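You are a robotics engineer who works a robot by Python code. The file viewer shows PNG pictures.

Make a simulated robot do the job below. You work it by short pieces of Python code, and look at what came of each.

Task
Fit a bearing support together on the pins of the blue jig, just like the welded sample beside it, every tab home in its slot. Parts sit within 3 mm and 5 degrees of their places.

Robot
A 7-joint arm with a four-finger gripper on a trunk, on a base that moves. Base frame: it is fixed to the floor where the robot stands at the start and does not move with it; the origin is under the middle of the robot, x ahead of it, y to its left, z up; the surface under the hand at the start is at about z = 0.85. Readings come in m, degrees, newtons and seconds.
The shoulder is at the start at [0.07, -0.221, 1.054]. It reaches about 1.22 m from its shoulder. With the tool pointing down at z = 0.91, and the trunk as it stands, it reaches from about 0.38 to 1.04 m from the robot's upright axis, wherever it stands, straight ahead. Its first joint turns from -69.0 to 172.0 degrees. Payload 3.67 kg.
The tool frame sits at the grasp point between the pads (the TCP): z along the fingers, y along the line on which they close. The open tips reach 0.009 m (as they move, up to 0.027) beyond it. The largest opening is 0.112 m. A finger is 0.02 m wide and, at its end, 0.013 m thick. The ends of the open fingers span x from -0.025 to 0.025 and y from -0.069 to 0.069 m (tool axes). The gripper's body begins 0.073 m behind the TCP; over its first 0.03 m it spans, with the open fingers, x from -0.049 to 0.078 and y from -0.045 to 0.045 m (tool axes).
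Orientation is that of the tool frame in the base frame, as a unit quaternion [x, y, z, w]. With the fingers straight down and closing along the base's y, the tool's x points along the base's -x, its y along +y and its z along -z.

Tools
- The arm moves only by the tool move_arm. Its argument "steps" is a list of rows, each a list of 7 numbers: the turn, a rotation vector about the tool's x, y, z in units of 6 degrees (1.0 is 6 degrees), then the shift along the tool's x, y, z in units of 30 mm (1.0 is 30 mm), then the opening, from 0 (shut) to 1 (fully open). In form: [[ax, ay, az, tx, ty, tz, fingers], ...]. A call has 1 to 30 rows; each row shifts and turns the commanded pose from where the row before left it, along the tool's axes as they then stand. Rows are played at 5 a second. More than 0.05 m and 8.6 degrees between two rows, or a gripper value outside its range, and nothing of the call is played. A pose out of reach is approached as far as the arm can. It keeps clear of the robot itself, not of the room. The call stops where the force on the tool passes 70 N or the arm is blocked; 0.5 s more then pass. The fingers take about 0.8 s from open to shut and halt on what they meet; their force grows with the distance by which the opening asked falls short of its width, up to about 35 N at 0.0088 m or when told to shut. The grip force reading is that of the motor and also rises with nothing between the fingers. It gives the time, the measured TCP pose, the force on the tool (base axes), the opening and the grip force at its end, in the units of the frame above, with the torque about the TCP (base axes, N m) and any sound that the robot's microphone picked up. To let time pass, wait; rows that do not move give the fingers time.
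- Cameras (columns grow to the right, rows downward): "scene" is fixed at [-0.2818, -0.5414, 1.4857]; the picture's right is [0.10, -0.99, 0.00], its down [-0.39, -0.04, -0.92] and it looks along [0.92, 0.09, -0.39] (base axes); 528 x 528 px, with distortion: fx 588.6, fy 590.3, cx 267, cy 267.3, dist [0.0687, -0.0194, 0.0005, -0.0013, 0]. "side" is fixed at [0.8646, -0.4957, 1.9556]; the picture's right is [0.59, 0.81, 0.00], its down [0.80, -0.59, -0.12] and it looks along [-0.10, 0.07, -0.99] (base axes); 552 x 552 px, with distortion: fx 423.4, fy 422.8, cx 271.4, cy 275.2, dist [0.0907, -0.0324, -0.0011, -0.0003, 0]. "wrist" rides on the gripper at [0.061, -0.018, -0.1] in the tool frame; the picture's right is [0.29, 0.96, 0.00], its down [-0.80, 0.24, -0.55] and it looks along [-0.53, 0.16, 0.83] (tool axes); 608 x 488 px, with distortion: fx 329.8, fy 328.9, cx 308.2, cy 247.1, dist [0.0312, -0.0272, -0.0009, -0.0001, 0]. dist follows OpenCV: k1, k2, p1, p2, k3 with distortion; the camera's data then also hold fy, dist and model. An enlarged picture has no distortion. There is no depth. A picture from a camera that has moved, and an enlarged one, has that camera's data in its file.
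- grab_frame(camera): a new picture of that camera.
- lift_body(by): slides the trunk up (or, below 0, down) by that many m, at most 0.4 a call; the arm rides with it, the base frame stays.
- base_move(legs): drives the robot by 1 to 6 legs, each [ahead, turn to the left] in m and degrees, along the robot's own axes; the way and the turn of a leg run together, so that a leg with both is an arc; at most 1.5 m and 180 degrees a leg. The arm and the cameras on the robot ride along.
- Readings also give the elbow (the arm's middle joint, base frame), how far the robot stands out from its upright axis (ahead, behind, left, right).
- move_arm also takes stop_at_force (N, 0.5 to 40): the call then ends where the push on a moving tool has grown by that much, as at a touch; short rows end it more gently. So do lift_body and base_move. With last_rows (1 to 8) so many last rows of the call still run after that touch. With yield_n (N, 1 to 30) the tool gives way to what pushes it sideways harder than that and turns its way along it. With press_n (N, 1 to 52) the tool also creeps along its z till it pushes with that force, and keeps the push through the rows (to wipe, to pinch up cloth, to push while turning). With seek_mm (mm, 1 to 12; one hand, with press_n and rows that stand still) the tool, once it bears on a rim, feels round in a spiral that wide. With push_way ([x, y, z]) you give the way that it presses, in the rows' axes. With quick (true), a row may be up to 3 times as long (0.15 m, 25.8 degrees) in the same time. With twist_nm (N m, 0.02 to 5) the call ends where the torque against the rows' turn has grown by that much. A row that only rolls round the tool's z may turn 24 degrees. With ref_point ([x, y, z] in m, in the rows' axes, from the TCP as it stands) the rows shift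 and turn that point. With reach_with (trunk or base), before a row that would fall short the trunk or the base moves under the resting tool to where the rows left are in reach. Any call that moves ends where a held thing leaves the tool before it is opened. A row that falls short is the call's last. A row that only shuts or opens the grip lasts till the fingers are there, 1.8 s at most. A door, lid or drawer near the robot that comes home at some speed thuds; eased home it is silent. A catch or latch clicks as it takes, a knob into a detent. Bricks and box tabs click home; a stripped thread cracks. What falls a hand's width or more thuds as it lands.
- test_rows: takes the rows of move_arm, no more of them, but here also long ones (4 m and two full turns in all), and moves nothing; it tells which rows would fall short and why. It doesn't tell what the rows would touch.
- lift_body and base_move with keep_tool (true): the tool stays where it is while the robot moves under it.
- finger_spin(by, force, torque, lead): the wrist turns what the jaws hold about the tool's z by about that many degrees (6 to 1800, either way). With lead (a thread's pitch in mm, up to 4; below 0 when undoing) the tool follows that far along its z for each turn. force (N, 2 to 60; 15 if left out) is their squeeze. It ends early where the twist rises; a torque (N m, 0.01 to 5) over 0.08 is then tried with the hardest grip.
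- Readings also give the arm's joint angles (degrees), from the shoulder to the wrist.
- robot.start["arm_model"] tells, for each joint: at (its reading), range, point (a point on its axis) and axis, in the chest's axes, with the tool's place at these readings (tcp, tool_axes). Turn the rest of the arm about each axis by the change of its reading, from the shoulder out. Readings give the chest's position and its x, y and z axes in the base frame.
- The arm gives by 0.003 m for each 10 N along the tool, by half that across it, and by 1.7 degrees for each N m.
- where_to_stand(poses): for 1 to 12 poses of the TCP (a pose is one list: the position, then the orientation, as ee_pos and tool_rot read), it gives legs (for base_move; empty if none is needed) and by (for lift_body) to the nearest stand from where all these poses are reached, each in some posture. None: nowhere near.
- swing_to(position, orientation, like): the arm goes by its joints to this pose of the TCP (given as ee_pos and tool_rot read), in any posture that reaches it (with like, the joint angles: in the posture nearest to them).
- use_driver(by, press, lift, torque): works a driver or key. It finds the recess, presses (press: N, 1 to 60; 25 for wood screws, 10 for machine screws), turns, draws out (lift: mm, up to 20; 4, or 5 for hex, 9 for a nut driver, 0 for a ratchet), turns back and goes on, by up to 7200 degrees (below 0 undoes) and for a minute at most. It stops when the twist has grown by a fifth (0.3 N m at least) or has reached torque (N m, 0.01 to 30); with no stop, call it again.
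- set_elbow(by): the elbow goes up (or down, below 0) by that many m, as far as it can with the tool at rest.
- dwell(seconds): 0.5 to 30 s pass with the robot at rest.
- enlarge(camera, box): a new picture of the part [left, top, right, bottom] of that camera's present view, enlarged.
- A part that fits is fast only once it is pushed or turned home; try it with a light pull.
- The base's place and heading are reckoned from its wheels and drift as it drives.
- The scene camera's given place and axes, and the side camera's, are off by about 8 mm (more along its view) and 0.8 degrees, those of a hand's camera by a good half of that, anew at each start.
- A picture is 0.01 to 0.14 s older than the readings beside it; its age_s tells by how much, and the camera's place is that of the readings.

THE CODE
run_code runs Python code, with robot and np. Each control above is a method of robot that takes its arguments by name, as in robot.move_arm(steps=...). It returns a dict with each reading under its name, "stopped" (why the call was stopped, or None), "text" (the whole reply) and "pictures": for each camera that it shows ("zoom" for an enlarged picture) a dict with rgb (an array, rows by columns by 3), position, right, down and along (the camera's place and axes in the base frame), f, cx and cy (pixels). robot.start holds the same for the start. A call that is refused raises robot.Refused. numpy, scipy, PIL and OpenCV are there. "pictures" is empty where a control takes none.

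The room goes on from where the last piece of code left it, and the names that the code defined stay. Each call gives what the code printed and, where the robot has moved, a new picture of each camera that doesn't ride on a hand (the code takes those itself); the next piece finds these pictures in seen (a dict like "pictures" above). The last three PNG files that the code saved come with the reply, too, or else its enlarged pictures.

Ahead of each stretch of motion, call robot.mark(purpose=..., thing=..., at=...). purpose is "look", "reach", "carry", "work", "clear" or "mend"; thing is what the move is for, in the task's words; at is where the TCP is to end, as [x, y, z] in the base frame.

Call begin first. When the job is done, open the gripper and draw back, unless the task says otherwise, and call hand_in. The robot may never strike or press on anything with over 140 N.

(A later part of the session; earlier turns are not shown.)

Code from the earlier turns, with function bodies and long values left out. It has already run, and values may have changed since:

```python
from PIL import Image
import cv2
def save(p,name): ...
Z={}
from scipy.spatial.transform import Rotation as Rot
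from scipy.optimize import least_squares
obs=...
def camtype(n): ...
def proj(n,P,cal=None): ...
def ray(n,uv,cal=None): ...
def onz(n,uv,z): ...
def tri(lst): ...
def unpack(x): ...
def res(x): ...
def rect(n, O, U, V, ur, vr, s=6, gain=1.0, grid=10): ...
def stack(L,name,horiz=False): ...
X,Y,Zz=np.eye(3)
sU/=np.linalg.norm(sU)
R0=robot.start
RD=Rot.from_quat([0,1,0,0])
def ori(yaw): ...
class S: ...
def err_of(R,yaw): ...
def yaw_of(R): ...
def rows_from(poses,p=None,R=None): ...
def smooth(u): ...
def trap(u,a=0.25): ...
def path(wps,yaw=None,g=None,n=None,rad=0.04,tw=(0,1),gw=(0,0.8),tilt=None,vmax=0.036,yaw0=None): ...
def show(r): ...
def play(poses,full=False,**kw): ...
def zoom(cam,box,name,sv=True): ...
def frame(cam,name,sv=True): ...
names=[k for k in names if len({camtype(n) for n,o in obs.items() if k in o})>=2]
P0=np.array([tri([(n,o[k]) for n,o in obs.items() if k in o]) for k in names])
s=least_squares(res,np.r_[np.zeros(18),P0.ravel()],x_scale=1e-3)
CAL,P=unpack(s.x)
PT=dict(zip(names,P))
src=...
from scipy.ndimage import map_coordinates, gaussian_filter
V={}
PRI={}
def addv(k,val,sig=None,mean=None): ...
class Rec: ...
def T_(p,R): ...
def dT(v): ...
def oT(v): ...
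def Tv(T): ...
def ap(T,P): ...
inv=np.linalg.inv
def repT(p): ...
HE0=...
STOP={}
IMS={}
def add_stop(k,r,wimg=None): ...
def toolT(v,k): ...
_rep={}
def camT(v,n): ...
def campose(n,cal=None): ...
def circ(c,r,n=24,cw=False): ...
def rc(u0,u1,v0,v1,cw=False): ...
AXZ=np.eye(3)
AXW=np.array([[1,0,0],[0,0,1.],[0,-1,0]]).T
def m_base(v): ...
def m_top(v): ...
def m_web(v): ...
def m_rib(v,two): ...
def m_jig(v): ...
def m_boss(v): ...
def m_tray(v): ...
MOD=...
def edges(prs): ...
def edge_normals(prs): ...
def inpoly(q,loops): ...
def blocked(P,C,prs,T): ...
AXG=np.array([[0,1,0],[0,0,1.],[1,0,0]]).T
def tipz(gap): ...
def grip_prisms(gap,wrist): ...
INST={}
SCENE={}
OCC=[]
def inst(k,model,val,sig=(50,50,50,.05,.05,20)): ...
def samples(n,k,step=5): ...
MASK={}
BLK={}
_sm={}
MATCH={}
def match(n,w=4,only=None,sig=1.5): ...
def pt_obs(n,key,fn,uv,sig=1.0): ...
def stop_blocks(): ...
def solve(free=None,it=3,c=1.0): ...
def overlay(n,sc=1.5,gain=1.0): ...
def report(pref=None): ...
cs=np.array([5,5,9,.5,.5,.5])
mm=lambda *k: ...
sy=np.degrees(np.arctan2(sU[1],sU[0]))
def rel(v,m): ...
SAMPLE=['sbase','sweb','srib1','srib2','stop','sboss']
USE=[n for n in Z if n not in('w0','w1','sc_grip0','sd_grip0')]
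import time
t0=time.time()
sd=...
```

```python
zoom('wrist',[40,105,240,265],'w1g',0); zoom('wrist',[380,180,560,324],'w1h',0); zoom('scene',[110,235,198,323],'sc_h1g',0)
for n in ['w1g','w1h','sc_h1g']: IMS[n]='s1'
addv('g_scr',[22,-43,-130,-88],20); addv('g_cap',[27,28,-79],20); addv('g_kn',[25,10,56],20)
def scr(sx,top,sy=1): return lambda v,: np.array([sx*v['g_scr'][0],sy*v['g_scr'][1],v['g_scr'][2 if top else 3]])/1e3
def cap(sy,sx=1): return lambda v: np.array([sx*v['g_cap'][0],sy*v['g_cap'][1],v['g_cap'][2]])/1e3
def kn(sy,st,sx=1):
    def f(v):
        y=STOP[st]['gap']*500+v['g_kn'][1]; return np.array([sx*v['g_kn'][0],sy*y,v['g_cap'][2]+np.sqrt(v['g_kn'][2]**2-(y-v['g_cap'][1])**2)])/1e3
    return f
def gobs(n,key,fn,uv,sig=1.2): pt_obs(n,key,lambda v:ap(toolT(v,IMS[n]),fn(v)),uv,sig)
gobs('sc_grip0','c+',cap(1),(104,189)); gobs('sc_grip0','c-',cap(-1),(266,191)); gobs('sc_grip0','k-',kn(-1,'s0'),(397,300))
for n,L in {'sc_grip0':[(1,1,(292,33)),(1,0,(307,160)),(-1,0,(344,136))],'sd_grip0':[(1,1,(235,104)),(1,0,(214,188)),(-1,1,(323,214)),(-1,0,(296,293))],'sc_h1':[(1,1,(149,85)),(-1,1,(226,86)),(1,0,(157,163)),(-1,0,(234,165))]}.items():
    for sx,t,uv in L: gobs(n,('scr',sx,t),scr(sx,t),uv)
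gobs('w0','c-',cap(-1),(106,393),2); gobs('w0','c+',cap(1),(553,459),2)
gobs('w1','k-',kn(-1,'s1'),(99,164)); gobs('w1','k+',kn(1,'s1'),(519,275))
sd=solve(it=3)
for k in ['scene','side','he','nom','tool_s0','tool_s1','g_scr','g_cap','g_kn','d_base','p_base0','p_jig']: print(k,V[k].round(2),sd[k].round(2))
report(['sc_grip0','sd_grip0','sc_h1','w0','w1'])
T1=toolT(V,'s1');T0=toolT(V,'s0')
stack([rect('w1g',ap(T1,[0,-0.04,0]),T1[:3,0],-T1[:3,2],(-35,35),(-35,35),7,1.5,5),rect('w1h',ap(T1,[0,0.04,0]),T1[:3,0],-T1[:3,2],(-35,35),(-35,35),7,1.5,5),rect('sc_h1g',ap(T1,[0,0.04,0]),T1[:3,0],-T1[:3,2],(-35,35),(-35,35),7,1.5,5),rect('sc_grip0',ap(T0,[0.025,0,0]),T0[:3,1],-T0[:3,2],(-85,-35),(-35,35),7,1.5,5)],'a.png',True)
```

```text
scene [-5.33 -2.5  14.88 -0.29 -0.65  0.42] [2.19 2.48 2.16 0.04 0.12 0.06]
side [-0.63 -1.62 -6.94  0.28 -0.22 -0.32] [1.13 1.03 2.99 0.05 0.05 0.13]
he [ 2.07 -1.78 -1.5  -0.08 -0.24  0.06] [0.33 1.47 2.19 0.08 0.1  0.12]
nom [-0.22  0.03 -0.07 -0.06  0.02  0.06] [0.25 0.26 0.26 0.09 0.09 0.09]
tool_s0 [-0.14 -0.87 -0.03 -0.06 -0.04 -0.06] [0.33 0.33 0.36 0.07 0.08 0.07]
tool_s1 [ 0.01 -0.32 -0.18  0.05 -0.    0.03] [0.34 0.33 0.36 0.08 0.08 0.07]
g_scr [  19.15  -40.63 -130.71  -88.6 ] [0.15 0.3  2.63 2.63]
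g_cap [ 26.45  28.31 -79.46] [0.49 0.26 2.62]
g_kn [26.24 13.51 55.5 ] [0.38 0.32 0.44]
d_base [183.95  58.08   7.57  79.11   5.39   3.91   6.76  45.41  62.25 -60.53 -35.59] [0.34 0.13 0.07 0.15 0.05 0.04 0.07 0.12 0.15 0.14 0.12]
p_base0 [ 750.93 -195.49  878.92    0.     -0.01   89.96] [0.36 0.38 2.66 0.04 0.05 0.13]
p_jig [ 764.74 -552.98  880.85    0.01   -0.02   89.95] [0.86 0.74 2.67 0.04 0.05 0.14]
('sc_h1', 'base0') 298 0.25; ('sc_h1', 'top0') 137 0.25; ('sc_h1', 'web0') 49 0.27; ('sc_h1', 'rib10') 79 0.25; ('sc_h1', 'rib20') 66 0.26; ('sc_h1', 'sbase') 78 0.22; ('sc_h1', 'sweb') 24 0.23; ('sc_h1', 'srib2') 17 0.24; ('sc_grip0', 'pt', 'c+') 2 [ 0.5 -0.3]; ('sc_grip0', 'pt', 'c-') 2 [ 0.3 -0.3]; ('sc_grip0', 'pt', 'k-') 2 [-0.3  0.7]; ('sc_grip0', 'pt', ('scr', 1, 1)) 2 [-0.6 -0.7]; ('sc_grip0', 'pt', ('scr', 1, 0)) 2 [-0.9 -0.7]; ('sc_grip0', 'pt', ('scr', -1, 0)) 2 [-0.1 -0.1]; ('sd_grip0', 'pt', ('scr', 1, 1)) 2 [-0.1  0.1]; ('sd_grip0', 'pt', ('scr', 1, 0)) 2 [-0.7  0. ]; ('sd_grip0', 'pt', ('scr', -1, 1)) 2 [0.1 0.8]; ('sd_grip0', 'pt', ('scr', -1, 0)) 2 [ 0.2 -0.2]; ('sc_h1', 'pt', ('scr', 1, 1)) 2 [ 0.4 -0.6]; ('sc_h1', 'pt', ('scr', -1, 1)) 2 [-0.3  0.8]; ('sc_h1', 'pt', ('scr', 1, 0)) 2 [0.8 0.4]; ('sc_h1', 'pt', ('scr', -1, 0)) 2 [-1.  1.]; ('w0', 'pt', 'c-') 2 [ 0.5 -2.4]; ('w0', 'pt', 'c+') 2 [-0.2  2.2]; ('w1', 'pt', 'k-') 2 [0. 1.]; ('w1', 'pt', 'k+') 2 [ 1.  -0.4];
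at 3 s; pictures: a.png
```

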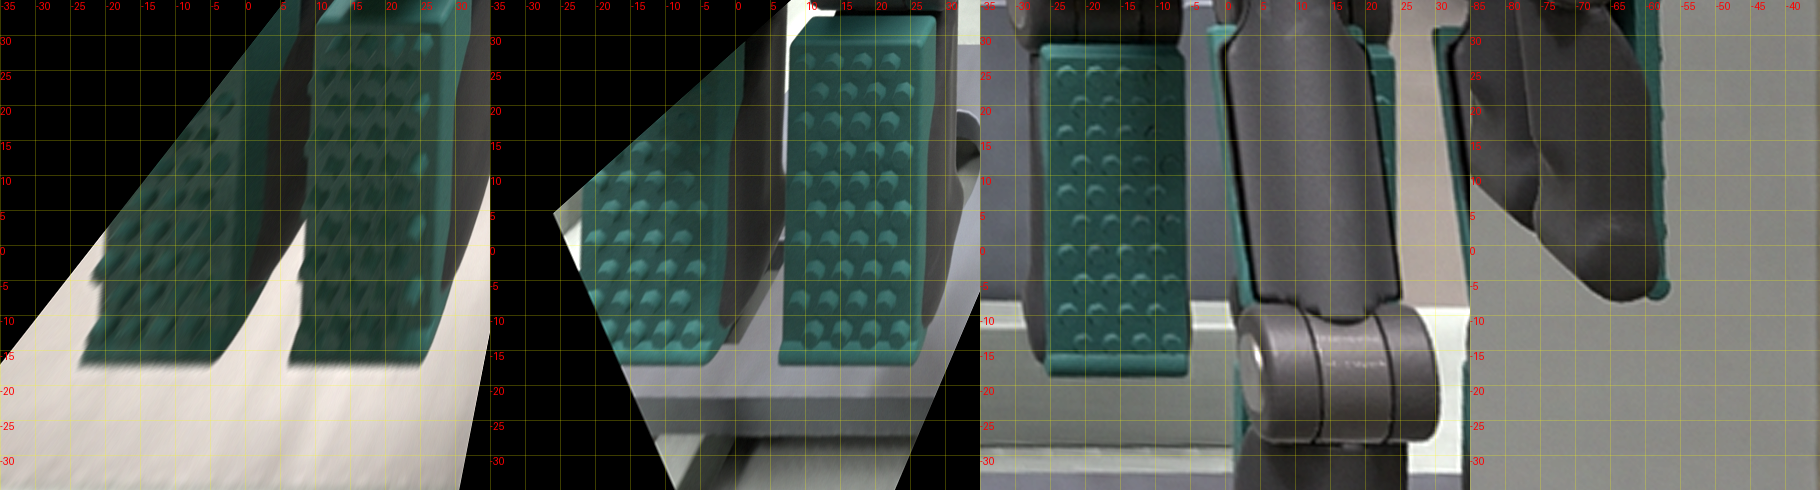

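```python
BLK[('zfix',)]=(lambda v:np.array([v['p_rib10'][2]-856.0]),1/0.3,False)
sd=solve(it=2)
for k in ['he','p_base0','p_jig','p_web0','p_rib10','p_rib20','p_top0','p_boss0']: print(k,V[k].round(2),sd[k].round(2))
T1=toolT(V,'s1'); S.off_p=T1[:3,3]-S.p; print(S.off_p,Tv(T1@T_([0,0,0],RD)))
tg=np.array([*V['p_base0'][:2]/1e3,0.888])
robot.mark(purpose='reach',thing='base plate',at=tg.round(4).tolist())
c=tg-S.off_p
ps=path([c+[0,0,0.035],c],n=6,rad=0.015)
ps+=[ps[-1],(ps[-1][0],ps[-1][1],0.0)]
r=play(ps,full=True)
frame('wrist','w2')
```

```text
he [ 2.07 -2.29 -0.73 -0.08 -0.24  0.06] [0.33 0.45 0.69 0.08 0.1  0.12]
p_base0 [ 750.93 -195.49  877.95    0.     -0.01   89.96] [0.36 0.38 0.41 0.04 0.05 0.13]
p_jig [ 764.75 -553.03  879.88    0.01   -0.02   89.95] [0.86 0.72 0.44 0.04 0.05 0.14]
p_web0 [ 940.71 -192.63  863.4    -0.01   -0.4   -90.04] [0.61 0.68 0.51 0.06 0.25 0.15]
p_rib10 [ 764.96 -322.83  856.01   -0.17    0.03   -0.12] [0.46 0.46 0.3  0.11 0.07 0.16]
p_rib20 [ 875.2  -322.93  855.99   -0.11   -0.02   -0.13] [0.55 0.61 0.32 0.12 0.08 0.17]
p_top0 [ 850.55 -195.39  877.97   -0.01   -0.01  -90.05] [0.45 0.52 0.41 0.04 0.05 0.14]
p_boss0 [869.85  11.46 857.42  -0.    -0.     0.  ] [0.67 0.67 0.47 0.05 0.05 0.01]
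[ 0.0011 -0.0009  0.0003] [ 756.083  -197.8969  955.2588    0.0776   -0.0335  -90.0287]
t 5.6 pos [0.7522, -0.1966, 0.8868] cmd [ 0.7498 -0.1946  0.8877] yaw -89.84 tilt [ 0.08 -0.08] F [-1.3, 1.5, 1.2] T [-0.26, -0.08, -0.02] gap 0.0578 grip 35.1 stopped None
time: 5.6
ee_pos: [0.7522, -0.1966, 0.8868]
tool_rot: [0.706, 0.708, 0.001, 0.0]
contact_force: [-1.3, 1.5, 1.2]
mean force: [-0.23, 0.14, 0.06]
wrist_torque: [-0.26, -0.08, -0.02]
finger_gap: 0.0578
grasp_force: 35.1
joint angles: [143.2, -7.6, -4.0, 102.5, 12.9, -41.5, 81.6]
elbow: [0.4059, -0.157, 1.4425]
joints allow a turn about the tool's z of: [30.0, -310.0]
trunk travel left (down, up): [-0.502, 0.338]
robot x, y, heading: [-0.0027, -0.0006, 0.1]
stands out: [0.813, 0.28, 0.3, 0.3]
chest position: [0.0007, -0.0008, 1.0528]
chest axes: [[1.0, 0.0, -0.0003], [0.0, 1.0, 0.0003], [0.0003, -0.0003, 1.0]]
at 6 s; pictures: scene, side, w2.png
```

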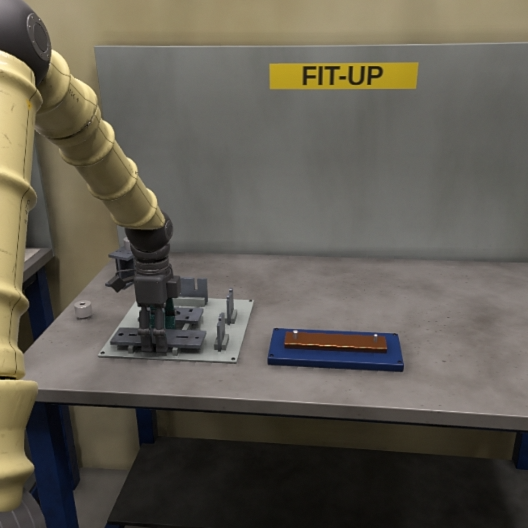

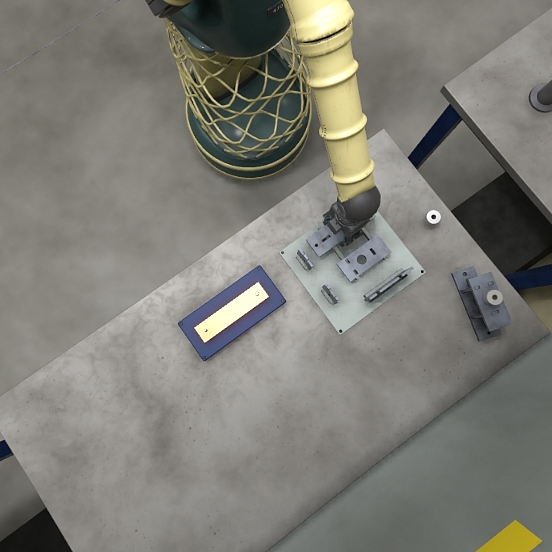

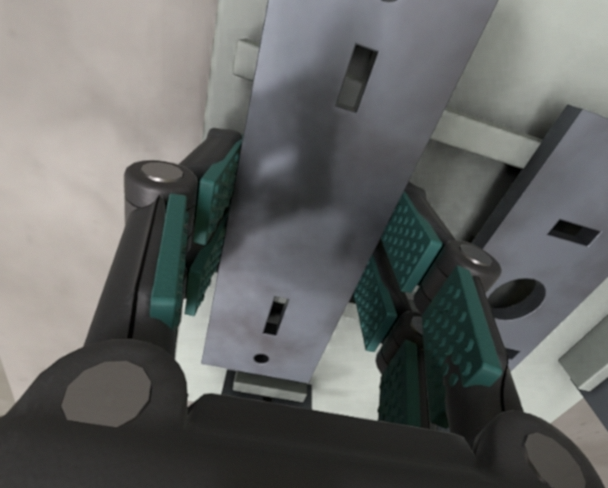

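```python
src=open('fit.py').read()
a=src.index('def grip_prisms'); b=src.index('INST={}')
exec(src[a:b].replace("out.append(([rc(-30,30,-43,43)],-150,-76,AXZ)); out.append(([rc(-52,-28,-25,25)],-135,-80,AXZ))","if not wrist: out.append(([rc(-30,30,-43,43)],-150,-76,AXZ)); out.append(([rc(-52,-28,-25,25)],-135,-80,AXZ))").replace("(g-1,tz+1.5)","(g,tz+1)"))
BODY=np.array([(-50,400),(25,375),(65,340),(110,332),(163,340),(192,383),(205,388),(458,427),(488,408),(532,405),(578,426),(660,470),(660,600),(-50,600)],float)
def fullpx(n,P):
    t,R=campose(n); q=(P-t)@R; return np.c_[331*q[:,0]/q[:,2]+308.2,330.5*q[:,1]/q[:,2]+247.1]
a=src.index('def samples'); b=src.index('MASK={}')
exec(src[a:b].replace("    if n in MASK","    if camtype(n)=='wrist': b|=inpoly(fullpx(n,P),[BODY])\n    if n in MASK"))
TILES=[[x,y,x+220,y+176] for y in (0,130,260) for x in (0,194,388)]
frame('scene','sc_full',0); frame('side','sd_full',0)
def boxat(cam,P,half=None):
    n={'scene':'sc_full','side':'sd_full'}[cam]; u=proj(n,np.array(P,float))[0]; h=half or (44 if cam=='scene' else 46); u=np.round(u)
    return [u[0]-h,u[1]-h,u[0]+h,u[1]+h]
def look(st,insts,scene=(),side=(),tiles=TILES):
    ns=[]; frame('wrist','w'+st,0); IMS['w'+st]=st; add_stop(st,S.last,'w'+st); SCENE[st]=list(insts); STOP[st]['cmd']=T_(S.p,S.R)
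    for i,b in enumerate(tiles): n=f'w{st}_{i}'; zoom('wrist',b,n,0); ns.append(n)
    for i,P in enumerate(scene): n=f'sc{st}_{i}'; zoom('scene',boxat('scene',P),n,0); ns.append(n)
    for i,P in enumerate(side): n=f'sd{st}_{i}'; zoom('side',boxat('side',P),n,0); ns.append(n)
    for n in ns: IMS[n]=st
    STOP[st]['ims']=ns; return ns
def fit(st,free=(),ws=(14,8,4,3)):
    for w in ws:
        for n in STOP[st]['ims']: match(n,w if n[0]=='w' else min(w,7))
        sd=solve(['tool_'+st,*free],it=3,c=max(1,w/4))
    T=toolT(V,st); print(st,'tool',Tv(T@T_([0,0,0],RD)).round(2),'vs reading',V['tool_'+st].round(2),'vs cmd',(Tv(T@T_([0,0,0],RD))-Tv(STOP[st]['cmd']@T_([0,0,0],RD))).round(2))
    for k in free: print(k,V[k].round(2),sd[k].round(2))
    r=np.concatenate([f(V) for key,(f,wt,rob) in BLK.items() if key[0] in STOP[st]['ims'] and rob]); print('edge pts',len(r),'median px %.2f'%np.median(np.abs(r)),'share>1.5px %.2f'%np.mean(np.abs(r)>1.5))
inst('base2','base',V['p_base0'],(5,5,5,2,2,3))
REST=['top0','web0','rib10','rib20','jig','boss0','tray']
look('s2',['base2']+REST,scene=[[.75,-.15,.88],[.75,-.27,.88]])
fit('s2',['p_base2'])
print(Tv(inv(toolT(V,'s2')@T_([0,0,0],RD))@oT(V['p_base2'])))
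stack([overlay('scs2_0'),overlay('scs2_1')],'a.png',True)
```

```text
s2 tool [ 751.9  -196.7   886.9     0.09   -0.08  -89.88] vs reading [-0.1  -0.3  -0.1   0.    0.01  0.04] vs cmd [ 2.05 -2.11 -0.84  0.09 -0.08  0.12]
p_base2 [ 752.01 -195.79  877.85   -0.04    0.08   90.04] [0.08 0.06 0.07 0.05 0.14 0.04]
edge pts 1814 median px 0.26 share>1.5px 0.05
[ -0.8973   0.0998  -9.0556  -0.1562  -0.1343 179.9199]
at 6 s; pictures: a.png
```

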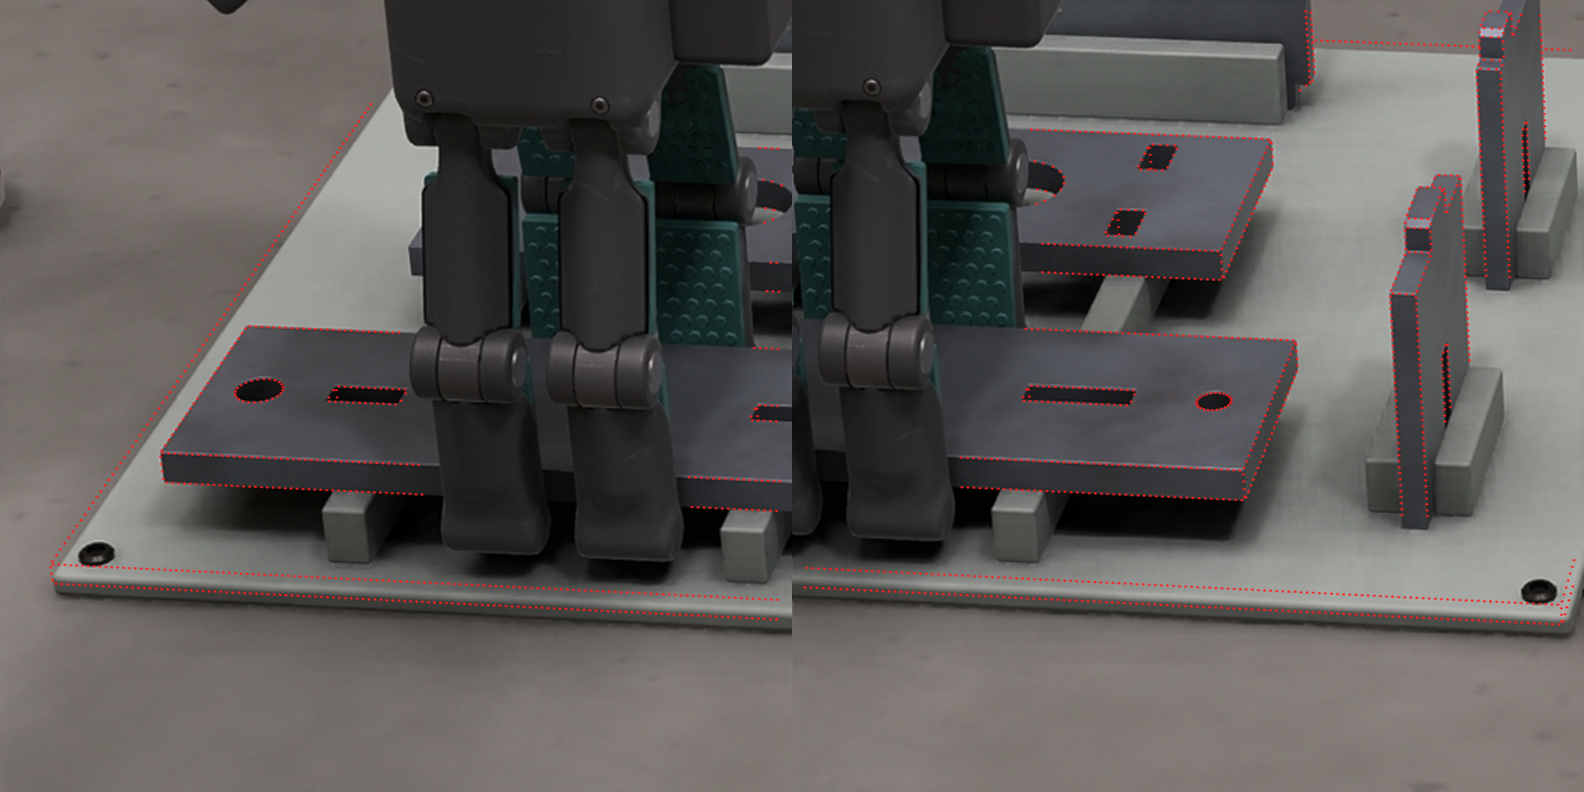

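```python
V['p_tray'][2]=856; PRI['p_tray'][0][2]=856
def sync(st):
    T=toolT(V,st); S.p=T[:3,3].copy(); S.R=Rot.from_matrix(T[:3,:3])
def place_tool(st,k,Tgoal): return Tgoal@inv(INST[k][1](V))@toolT(V,st)
FL=T_([0,0,0],RD)
sync('s2')
G=inv(toolT(V,'s2'))@oT(V['p_base2'])
Tg=place_tool('s2','base2',oT(V['p_jig'])@T_([0,0,.008],np.eye(3))); g=Tv(Tg@FL); print(g)
e=g[:3]/1e3
robot.mark(purpose='carry',thing='base plate',at=e.round(4).tolist())
ps=path([[S.p[0],S.p[1],0.99],[e[0],e[1],0.99],e+[0,0,0.016+0.006+0.002]],yaw=g[5],tilt=(0,0),rad=0.045,vmax=0.036)
r=play(ps,full=True)
Tn=T_(r['ee_pos'],Rot.from_quat(r['tool_rot']))
inst('base3','base',Tv(Tn@G),(5,5,5,2,2,3))
look('s3',['base3']+REST,scene=[[.765,-.49,.9],[.765,-.62,.9]],side=[[.765,-.56,.9]])
fit('s3',['p_base3']); print(V['p_jig'])
save(Z['ws3'],'w.png'); stack([overlay('scs3_0'),overlay('scs3_1')],'a.png',True); overlay('sds3_0').save('b.png')
```

```text
[ 764.6176 -553.9513  896.934     0.1423   -0.175   -89.9741]
t 7.5 pos [0.7514, -0.2206, 0.9839] cmd [ 0.7646 -0.554   0.9209] yaw -90.00 tilt [0. 0.] F [0.1, 0.0, -0.3] T [0.02, 0.01, -0.02] gap 0.0002 grip 28.5 stopped stopped in row 6: the held thing left the tool; the commanded pose is now the measured one
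time: 7.5
ee_pos: [0.7514, -0.2206, 0.9839]
tool_rot: [0.707, 0.707, 0.0, 0.0]
contact_force: [0.1, 0.0, -0.3]
wrist_torque: [0.02, 0.01, -0.02]
finger_gap: 0.0002
grasp_force: 28.5
joint angles: [149.9, -6.9, -6.1, 100.4, 11.7, -50.5, 80.6]
elbow: [0.3606, -0.1603, 1.4814]
joints allow a turn about the tool's z of: [30.0, -310.0]
trunk travel left (down, up): [-0.502, 0.338]
robot x, y, heading: [-0.0027, -0.0006, 0.1]
stands out: [0.811, 0.28, 0.3, 0.3]
chest position: [0.0006, -0.0011, 1.0528]
chest axes: [[1.0, 0.0, -0.0003], [0.0, 1.0, 0.0006], [0.0003, -0.0006, 1.0]]
stopped in row 6: the held thing left the tool; the commanded pose is now the measured one
s3 tool [ 750.59 -220.19  983.29    0.06    0.06  -89.91] vs reading [ 0.41 -0.81  0.61  0.06  0.06 -0.09] vs cmd [-14.03 333.77  62.36   0.06   0.06   0.07]
p_base3 [ 749.66 -221.5   977.59   -0.01   -0.53   89.94] [0.21 0.53 0.56 0.34 1.79 0.11]
edge pts 1783 median px 0.25 share>1.5px 0.01
[ 764.7473 -553.0304  879.881     0.0079   -0.0189   89.9458]
at 7 s; pictures: scene, side, w.png, a.png, b.png
```

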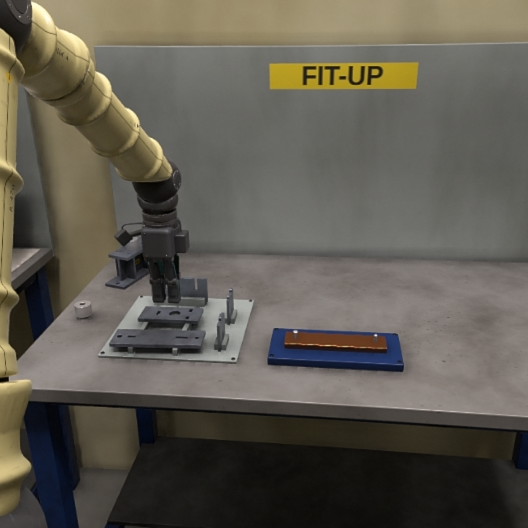

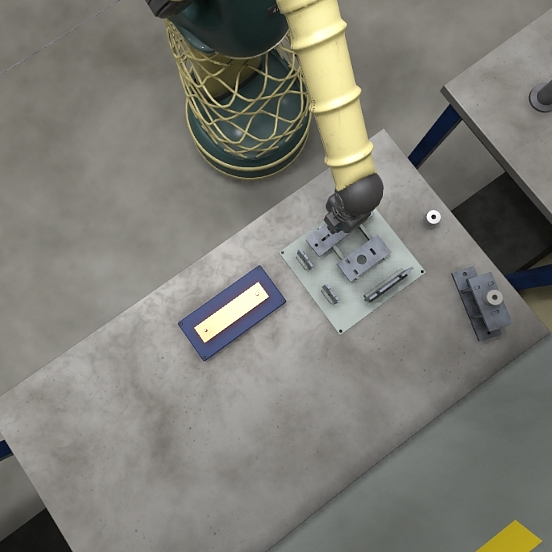

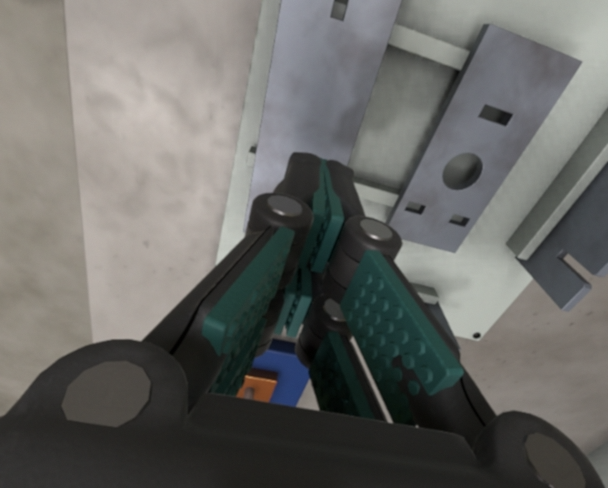

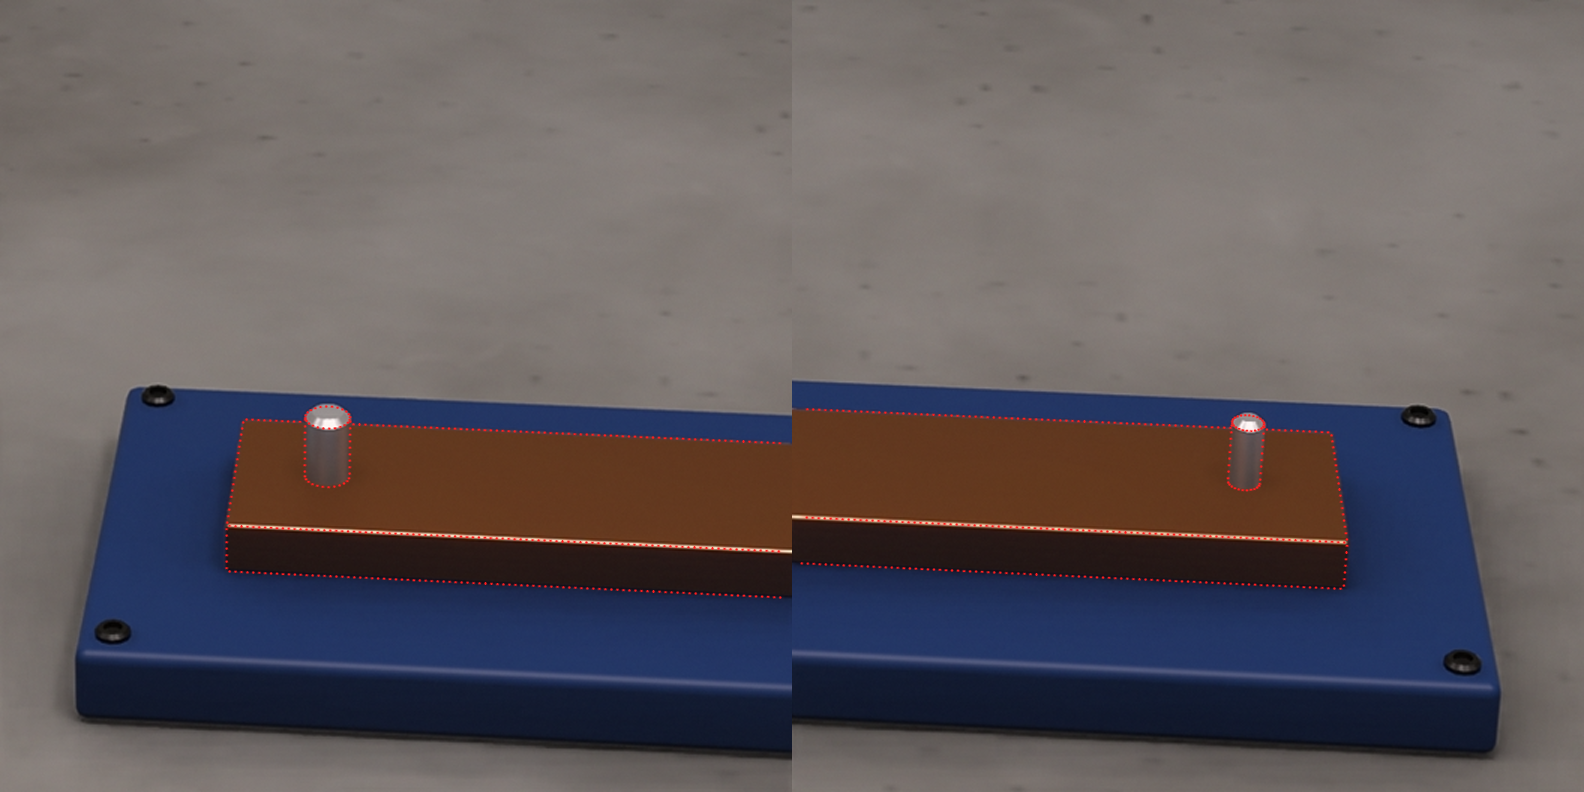

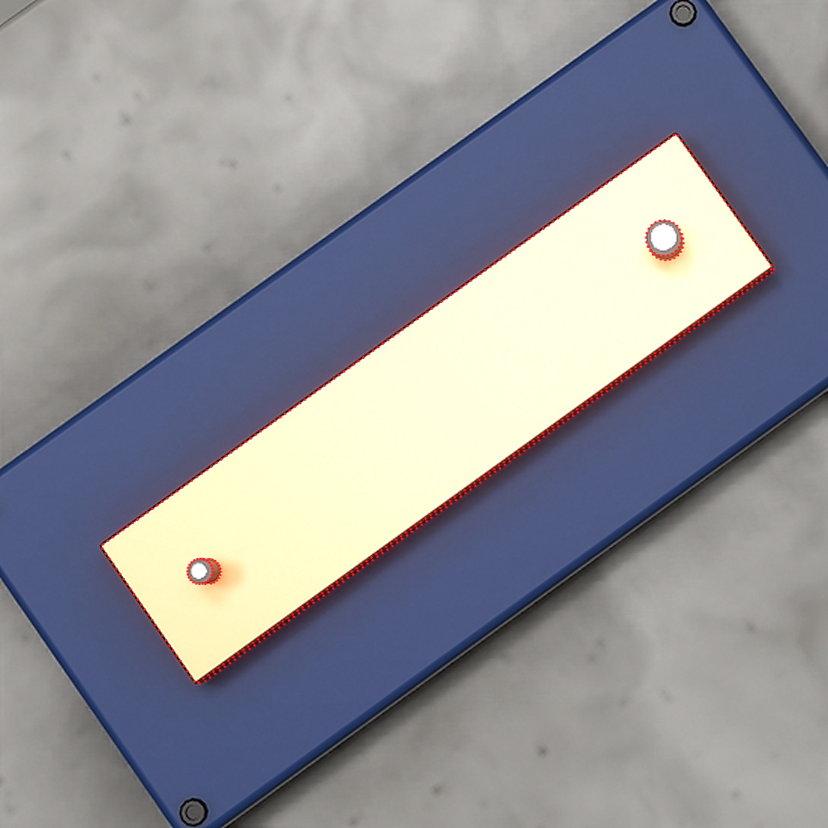

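```python
def drop_blocks(st):
    for key in [k for k in BLK if k[0] in STOP[st]['ims']]: BLK.pop(key)
drop_blocks('s3')
S.p=np.array(r['ee_pos']); S.R=Rot.from_quat(r['tool_rot'])
inst('base3','base',V['p_base2'],(5,5,5,2,2,3))
look('s3',['base3']+REST,scene=[[.75,-.15,.88],[.75,-.27,.88],[.75,-.22,.99]],side=[[.755,-.25,.88]])
fit('s3',['p_base3']); print(V['p_base2'])
print(np.array(rows_from(ps,toolT(V,'s2')[:3,3],Rot.from_matrix(toolT(V,'s2')[:3,:3])))[:8].round(3))
stack([overlay('scs3_0'),overlay('scs3_1')],'a.png',True)
im=lambda n:Image.fromarray(Z[n]['rgb'])
stack([im('ws2_3'),im('ws2_4'),im('ws2_5')],'b.png',True); save(Z['scs3_2'],'c.png')
```

```text
s3 tool [ 750.56 -220.14  983.53    0.06    0.1   -89.91] vs reading [ 0.46 -0.84  0.37  0.1   0.06 -0.09] vs cmd [-0.84  0.46 -0.37  0.06  0.1   0.09]
p_base3 [ 748.28 -195.48  877.77   -0.04   -0.13   92.34] [0.07 0.06 0.07 0.06 0.16 0.07]
edge pts 3682 median px 0.25 share>1.5px 0.02
[ 752.008  -195.7911  877.849    -0.0447    0.0798   90.0396]
[[ 0.    -0.     0.     0.     0.    -0.123  0.   ]
 [ 0.    -0.     0.001  0.001  0.    -0.368  0.   ]
 [ 0.001 -0.001  0.001  0.001  0.001 -0.613  0.   ]
 [ 0.001 -0.001  0.001  0.     0.001 -0.858  0.   ]
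 [ 0.001 -0.001  0.001 -0.309  0.012 -1.028  0.   ]
 [ 0.001 -0.001  0.001 -1.038  0.036 -0.444  0.   ]
 [ 0.001 -0.001  0.001 -1.164  0.04  -0.007  0.   ]
 [ 0.001 -0.001  0.001 -1.164  0.04  -0.001  0.   ]]
at 7 s; pictures: a.png, b.png, c.png
```

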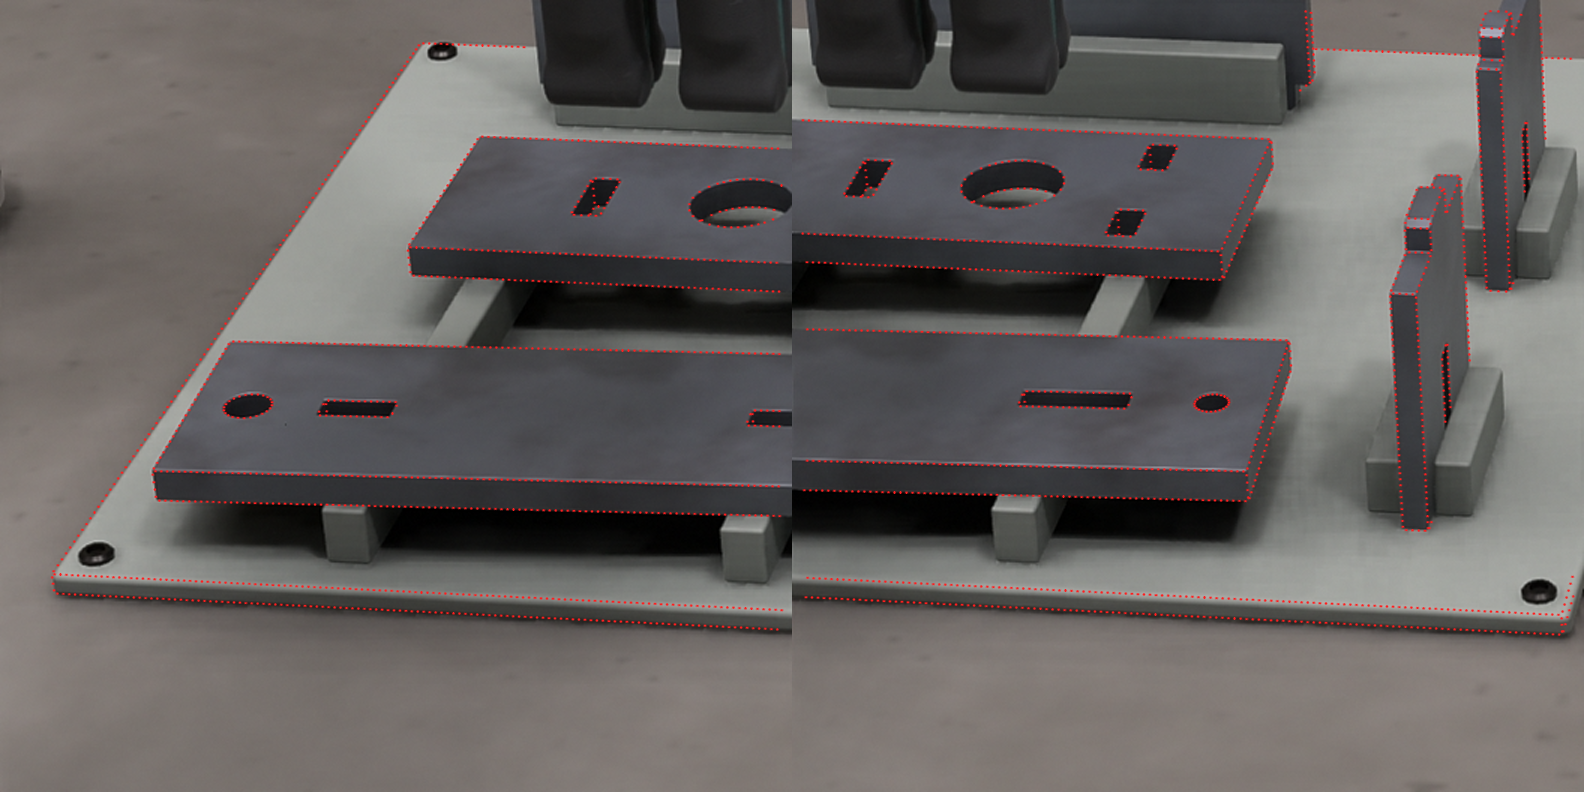

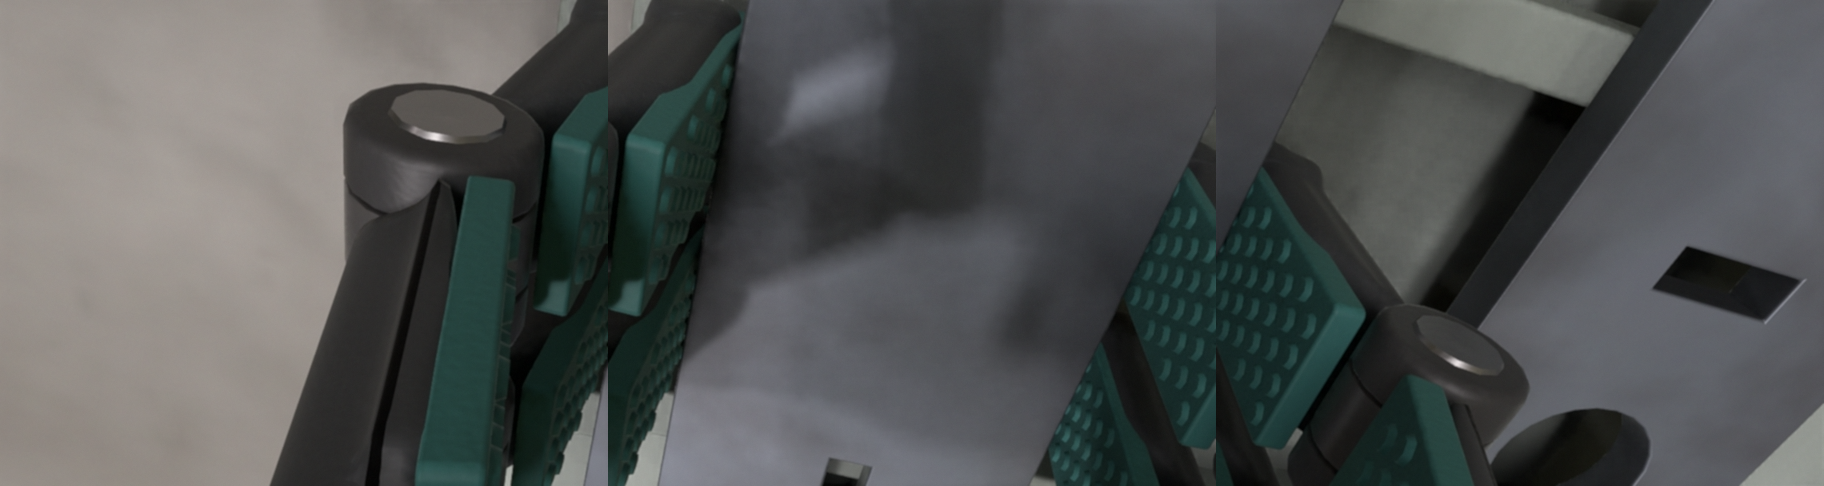

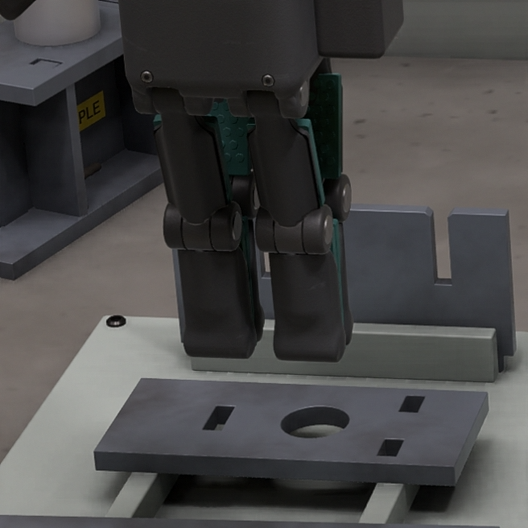

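```python
sd=solve(it=2)
for k in ['he','scene','p_base3','p_jig','p_web0','p_rib10','p_rib20','p_top0','p_boss0','d_base','tool_s0','tool_s1','tool_s2','tool_s3']: print(k,V[k].round(2),sd[k].round(2))
T2=toolT(V,'s2'); T1=toolT(V,'s1'); T3=toolT(V,'s3')
print(Tv(inv(T2@FL)@oT(V['p_base2'])))
def intool(n,uv,x):
    t,d=ray(n,uv); Ti=inv(toolT(V,IMS[n])); t=ap(Ti,t); d=Ti[:3,:3]@d; return ((t+d*(x-t[0])/d[0])*1e3).round(1)
print(intool('ws2_3',(447,114),.0262),intool('ws2_5',(244,342),.0262),kn(1,'s2')(V))
L=[]
for n,T,u in (('ws2_4',T2,(-50,-15)),('ws2_5',T2,(15,55)),('w1g',T1,(-65,-30)),('w1h',T1,(30,65)),('ws3_4',T3,(-25,25))):
    L.append(rect(n,ap(T,[0.025,0,0]),T[:3,1],-T[:3,2],u,(-32,42),8,1.8,5))
stack(L,'a.png',True)
```

```text
he [ 2.33 -2.05 -0.87 -0.09 -0.23  0.06] [0.3  0.37 0.53 0.07 0.09 0.11]
scene [-5.44 -1.66 14.22 -0.29 -0.64  0.43] [2.11 0.82 1.72 0.03 0.11 0.06]
p_base3 [ 748.35 -195.43  877.67   -0.04   -0.18   92.31] [0.28 0.31 0.36 0.07 0.17 0.14]
p_jig [ 764.75 -553.26  879.73    0.01   -0.02   89.93] [0.8  0.57 0.38 0.04 0.05 0.13]
p_web0 [ 940.98 -192.63  863.32   -0.01   -0.45  -90.06] [0.47 0.62 0.44 0.06 0.19 0.14]
p_rib10 [ 765.02 -322.85  856.01   -0.15    0.03   -0.13] [0.38 0.36 0.3  0.08 0.07 0.15]
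p_rib20 [ 875.34 -322.98  855.98   -0.09   -0.03   -0.13] [0.45 0.52 0.32 0.1  0.08 0.16]
p_top0 [ 850.72 -195.35  877.86   -0.02   -0.01  -90.1 ] [0.34 0.45 0.36 0.04 0.04 0.13]
p_boss0 [870.08  11.63 857.31  -0.    -0.     0.  ] [0.6  0.59 0.42 0.05 0.05 0.01]
d_base [184.12  58.05   7.61  79.19   5.39   3.9    6.77  45.46  62.3  -60.58 -35.61] [0.27 0.1  0.06 0.12 0.04 0.03 0.05 0.1  0.12 0.12 0.09]
tool_s0 [-0.22 -0.72 -0.17 -0.1  -0.07 -0.05] [0.3  0.3  0.34 0.06 0.07 0.06]
tool_s1 [-0.   -0.2  -0.12  0.01 -0.03  0.03] [0.23 0.23 0.24 0.06 0.06 0.06]
tool_s2 [-0.09 -0.18  0.01 -0.02 -0.01  0.05] [0.24 0.24 0.28 0.06 0.07 0.06]
tool_s3 [ 0.42 -0.73  0.39  0.07  0.04 -0.09] [0.25 0.23 0.25 0.07 0.07 0.06]
[ -0.9507   0.0663  -9.0323  -0.094   -0.0952 179.9133]
[ 26.2 -42.2 -24. ] [ 26.2  43.1 -23.5] [ 0.0263  0.0425 -0.0249]
at 7 s; pictures: a.png
```

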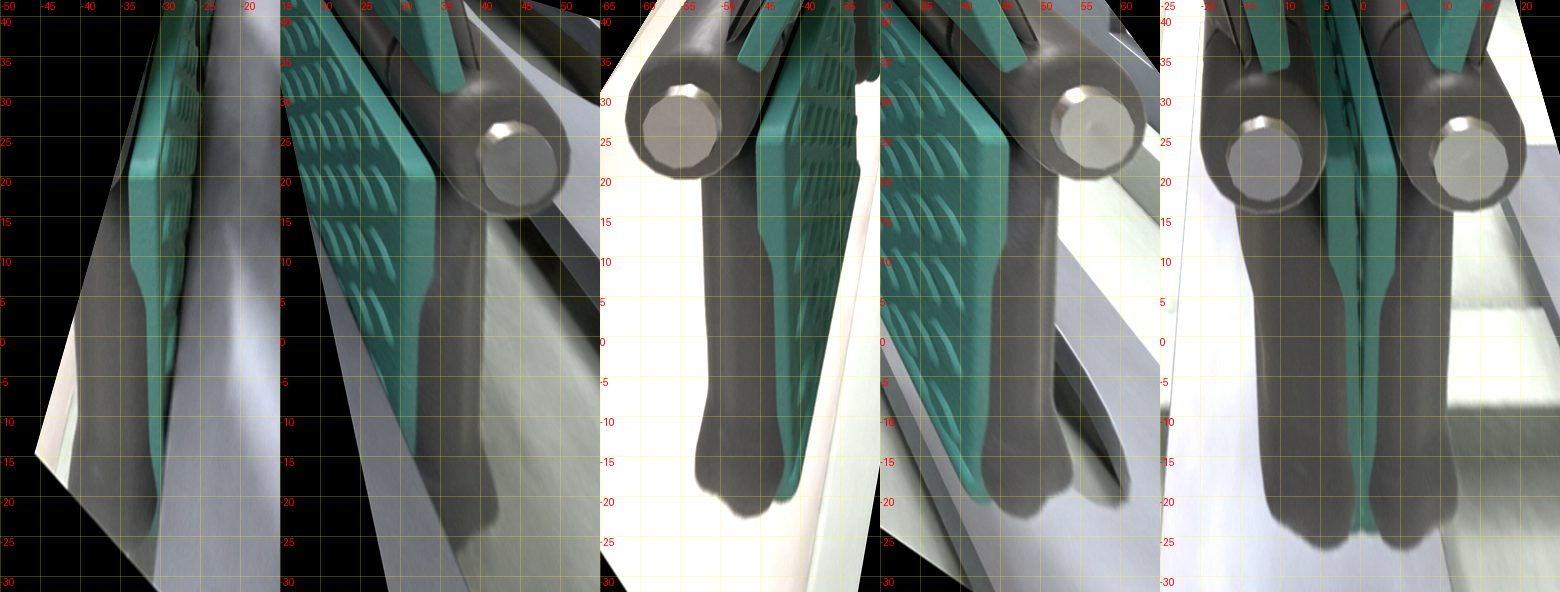

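```python
sync('s3')
tg=np.array([*V['p_base3'][:2]/1e3,0.8862])
robot.mark(purpose='mend',thing='base plate',at=tg.round(4).tolist())
ps=path([tg+[0,0,0.05],tg],n=9,rad=0.025,yaw=V['p_base3'][5]-180,tilt=(0,0),g=0.68,gw=(0,0.33))
ps+=[ps[-1],(ps[-1][0],ps[-1][1],0.43)]; ps+=[ps[-1]]*2
r=play(ps,full=True)
for i in range(4): print(robot.grab_frame(camera='wrist')['text'])
inst('base4','base',V['p_base3'],(5,5,5,2,2,3))
look('s4',['base4']+REST,scene=[[.75,-.15,.88],[.75,-.27,.88]])
fit('s4',['p_base4'])
print(Tv(inv(toolT(V,'s4')@FL)@oT(V['p_base4'])))
```

```text
t 10.4 pos [0.7477, -0.1946, 0.8867] cmd [ 0.7484 -0.1954  0.8862] yaw -88.06 tilt [ 0.01 -0.32] F [1.0, -1.0, 0.3] T [0.14, -0.11, -0.05] gap 0.0578 grip 30.6 stopped None
time: 10.4
ee_pos: [0.7477, -0.1946, 0.8867]
tool_rot: [0.695, 0.719, 0.002, 0.002]
contact_force: [1.0, -1.0, 0.3]
mean force: [0.15, -0.05, 0.72]
wrist_torque: [0.14, -0.11, -0.05]
finger_gap: 0.0578
grasp_force: 30.6
joint angles: [143.5, -7.9, -3.9, 103.2, 13.2, -40.9, 79.5]
elbow: [0.405, -0.1522, 1.4476]
joints allow a turn about the tool's z of: [30.0, -310.0]
trunk travel left (down, up): [-0.502, 0.338]
robot x, y, heading: [-0.0027, -0.0006, 0.1]
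stands out: [0.808, 0.28, 0.3, 0.3]
chest position: [0.0006, -0.0009, 1.0528]
chest axes: [[1.0, 0.0, -0.0002], [0.0, 1.0, 0.0004], [0.0002, -0.0004, 1.0]]
taken
taken
taken
taken
s4 tool [ 747.78 -194.68  886.21    0.05   -0.23  -87.86] vs reading [-0.08  0.07  0.49  0.09  0.05 -0.2 ] vs cmd [-0.58  0.75  0.01  0.05 -0.23 -0.17]
p_base4 [ 748.09 -195.6   877.72   -0.15    0.14   92.09] [0.09 0.06 0.08 0.05 0.14 0.04]
edge pts 1822 median px 0.26 share>1.5px 0.04
[  0.9386   0.2408  -8.4865  -0.3761  -0.1861 179.9516]
at 10 s; pictures: scene, side, 105_zoom.png, 106_zoom.png, 107_zoom.png
```

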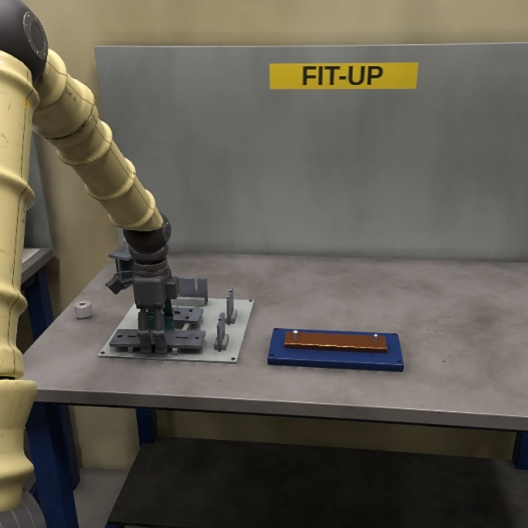

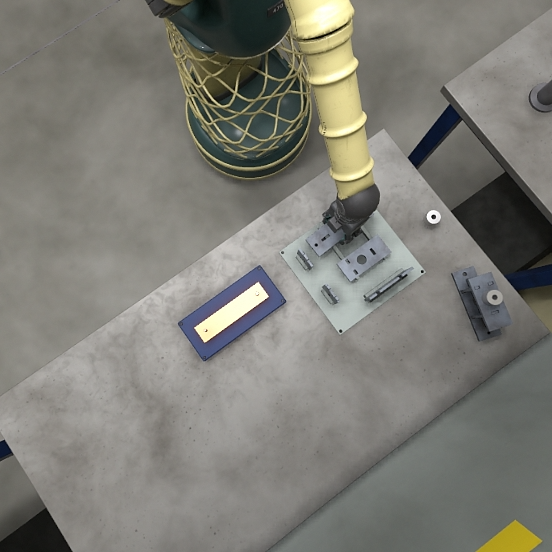

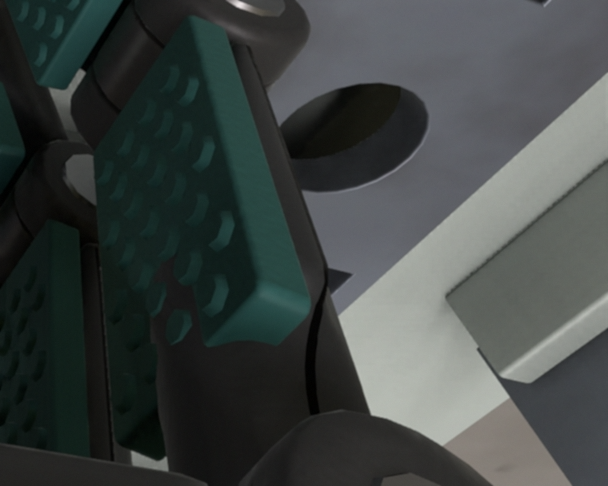

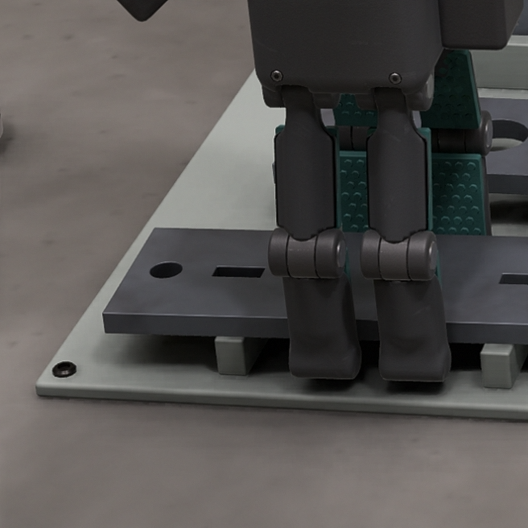

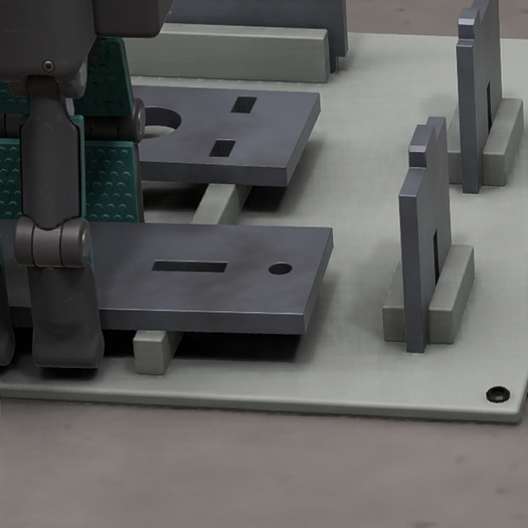

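```python
sync('s4')
G=inv(toolT(V,'s4'))@oT(V['p_base4'])
robot.mark(purpose='carry',thing='base plate',at=[0.7647,-0.5524,0.8962])
ps=path([S.p+[0,0,0.007]],n=3,g=0.40,gw=(0,0.3)); ps+=[ps[-1]]*2
r=play(ps,full=True)
Tn=T_(r['ee_pos'],Rot.from_quat(r['tool_rot']))
inst('base5','base',Tv(Tn@G),(5,5,5,2,2,3))
look('s5',['base5']+REST,scene=[[.75,-.15,.88],[.75,-.27,.88]])
fit('s5',['p_base5'])
print(Tv(inv(toolT(V,'s5')@FL)@oT(V['p_base5'])))
stack([overlay('scs5_0'),overlay('scs5_1')],'a.png',True)
```

```text
t 12.0 pos [0.7472, -0.1941, 0.8924] cmd [ 0.7478 -0.1947  0.8932] yaw -87.89 tilt [ 0.09 -0.24] F [0.4, 0.5, -6.3] T [0.0, 0.0, 0.03] gap 0.0578 grip 30.5 stopped None
time: 12.0
ee_pos: [0.7472, -0.1941, 0.8924]
tool_rot: [0.694, 0.72, 0.002, 0.001]
contact_force: [0.4, 0.5, -6.3]
mean force: [-0.27, 0.19, -6.27]
wrist_torque: [0.0, 0.0, 0.03]
finger_gap: 0.0578
grasp_force: 30.5
joint angles: [144.0, -7.9, -3.9, 103.1, 13.2, -41.6, 79.5]
elbow: [0.4039, -0.154, 1.4461]
joints allow a turn about the tool's z of: [30.0, -310.0]
trunk travel left (down, up): [-0.502, 0.338]
robot x, y, heading: [-0.0027, -0.0006, 0.1]
stands out: [0.808, 0.28, 0.3, 0.3]
chest position: [0.0011, 0.0009, 1.0541]
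chest axes: [[1.0, 0.0, -0.0006], [0.0, 1.0, 0.0004], [0.0006, -0.0004, 1.0]]
s5 tool [ 748.17 -194.57  892.71    0.08   -0.15  -87.85] vs reading [-0.5   0.95 -0.31  0.09  0.   -0.04] vs cmd [ 0.39  0.11 -0.5   0.03  0.08  0.01]
p_base5 [ 748.48 -195.63  884.27   -0.05    0.23   92.09] [0.08 0.06 0.08 0.05 0.14 0.04]
edge pts 1800 median px 0.28 share>1.5px 0.04
[  1.0885   0.243   -8.4411  -0.3822  -0.1195 179.9448]
at 12 s; pictures: scene, side, a.png
```

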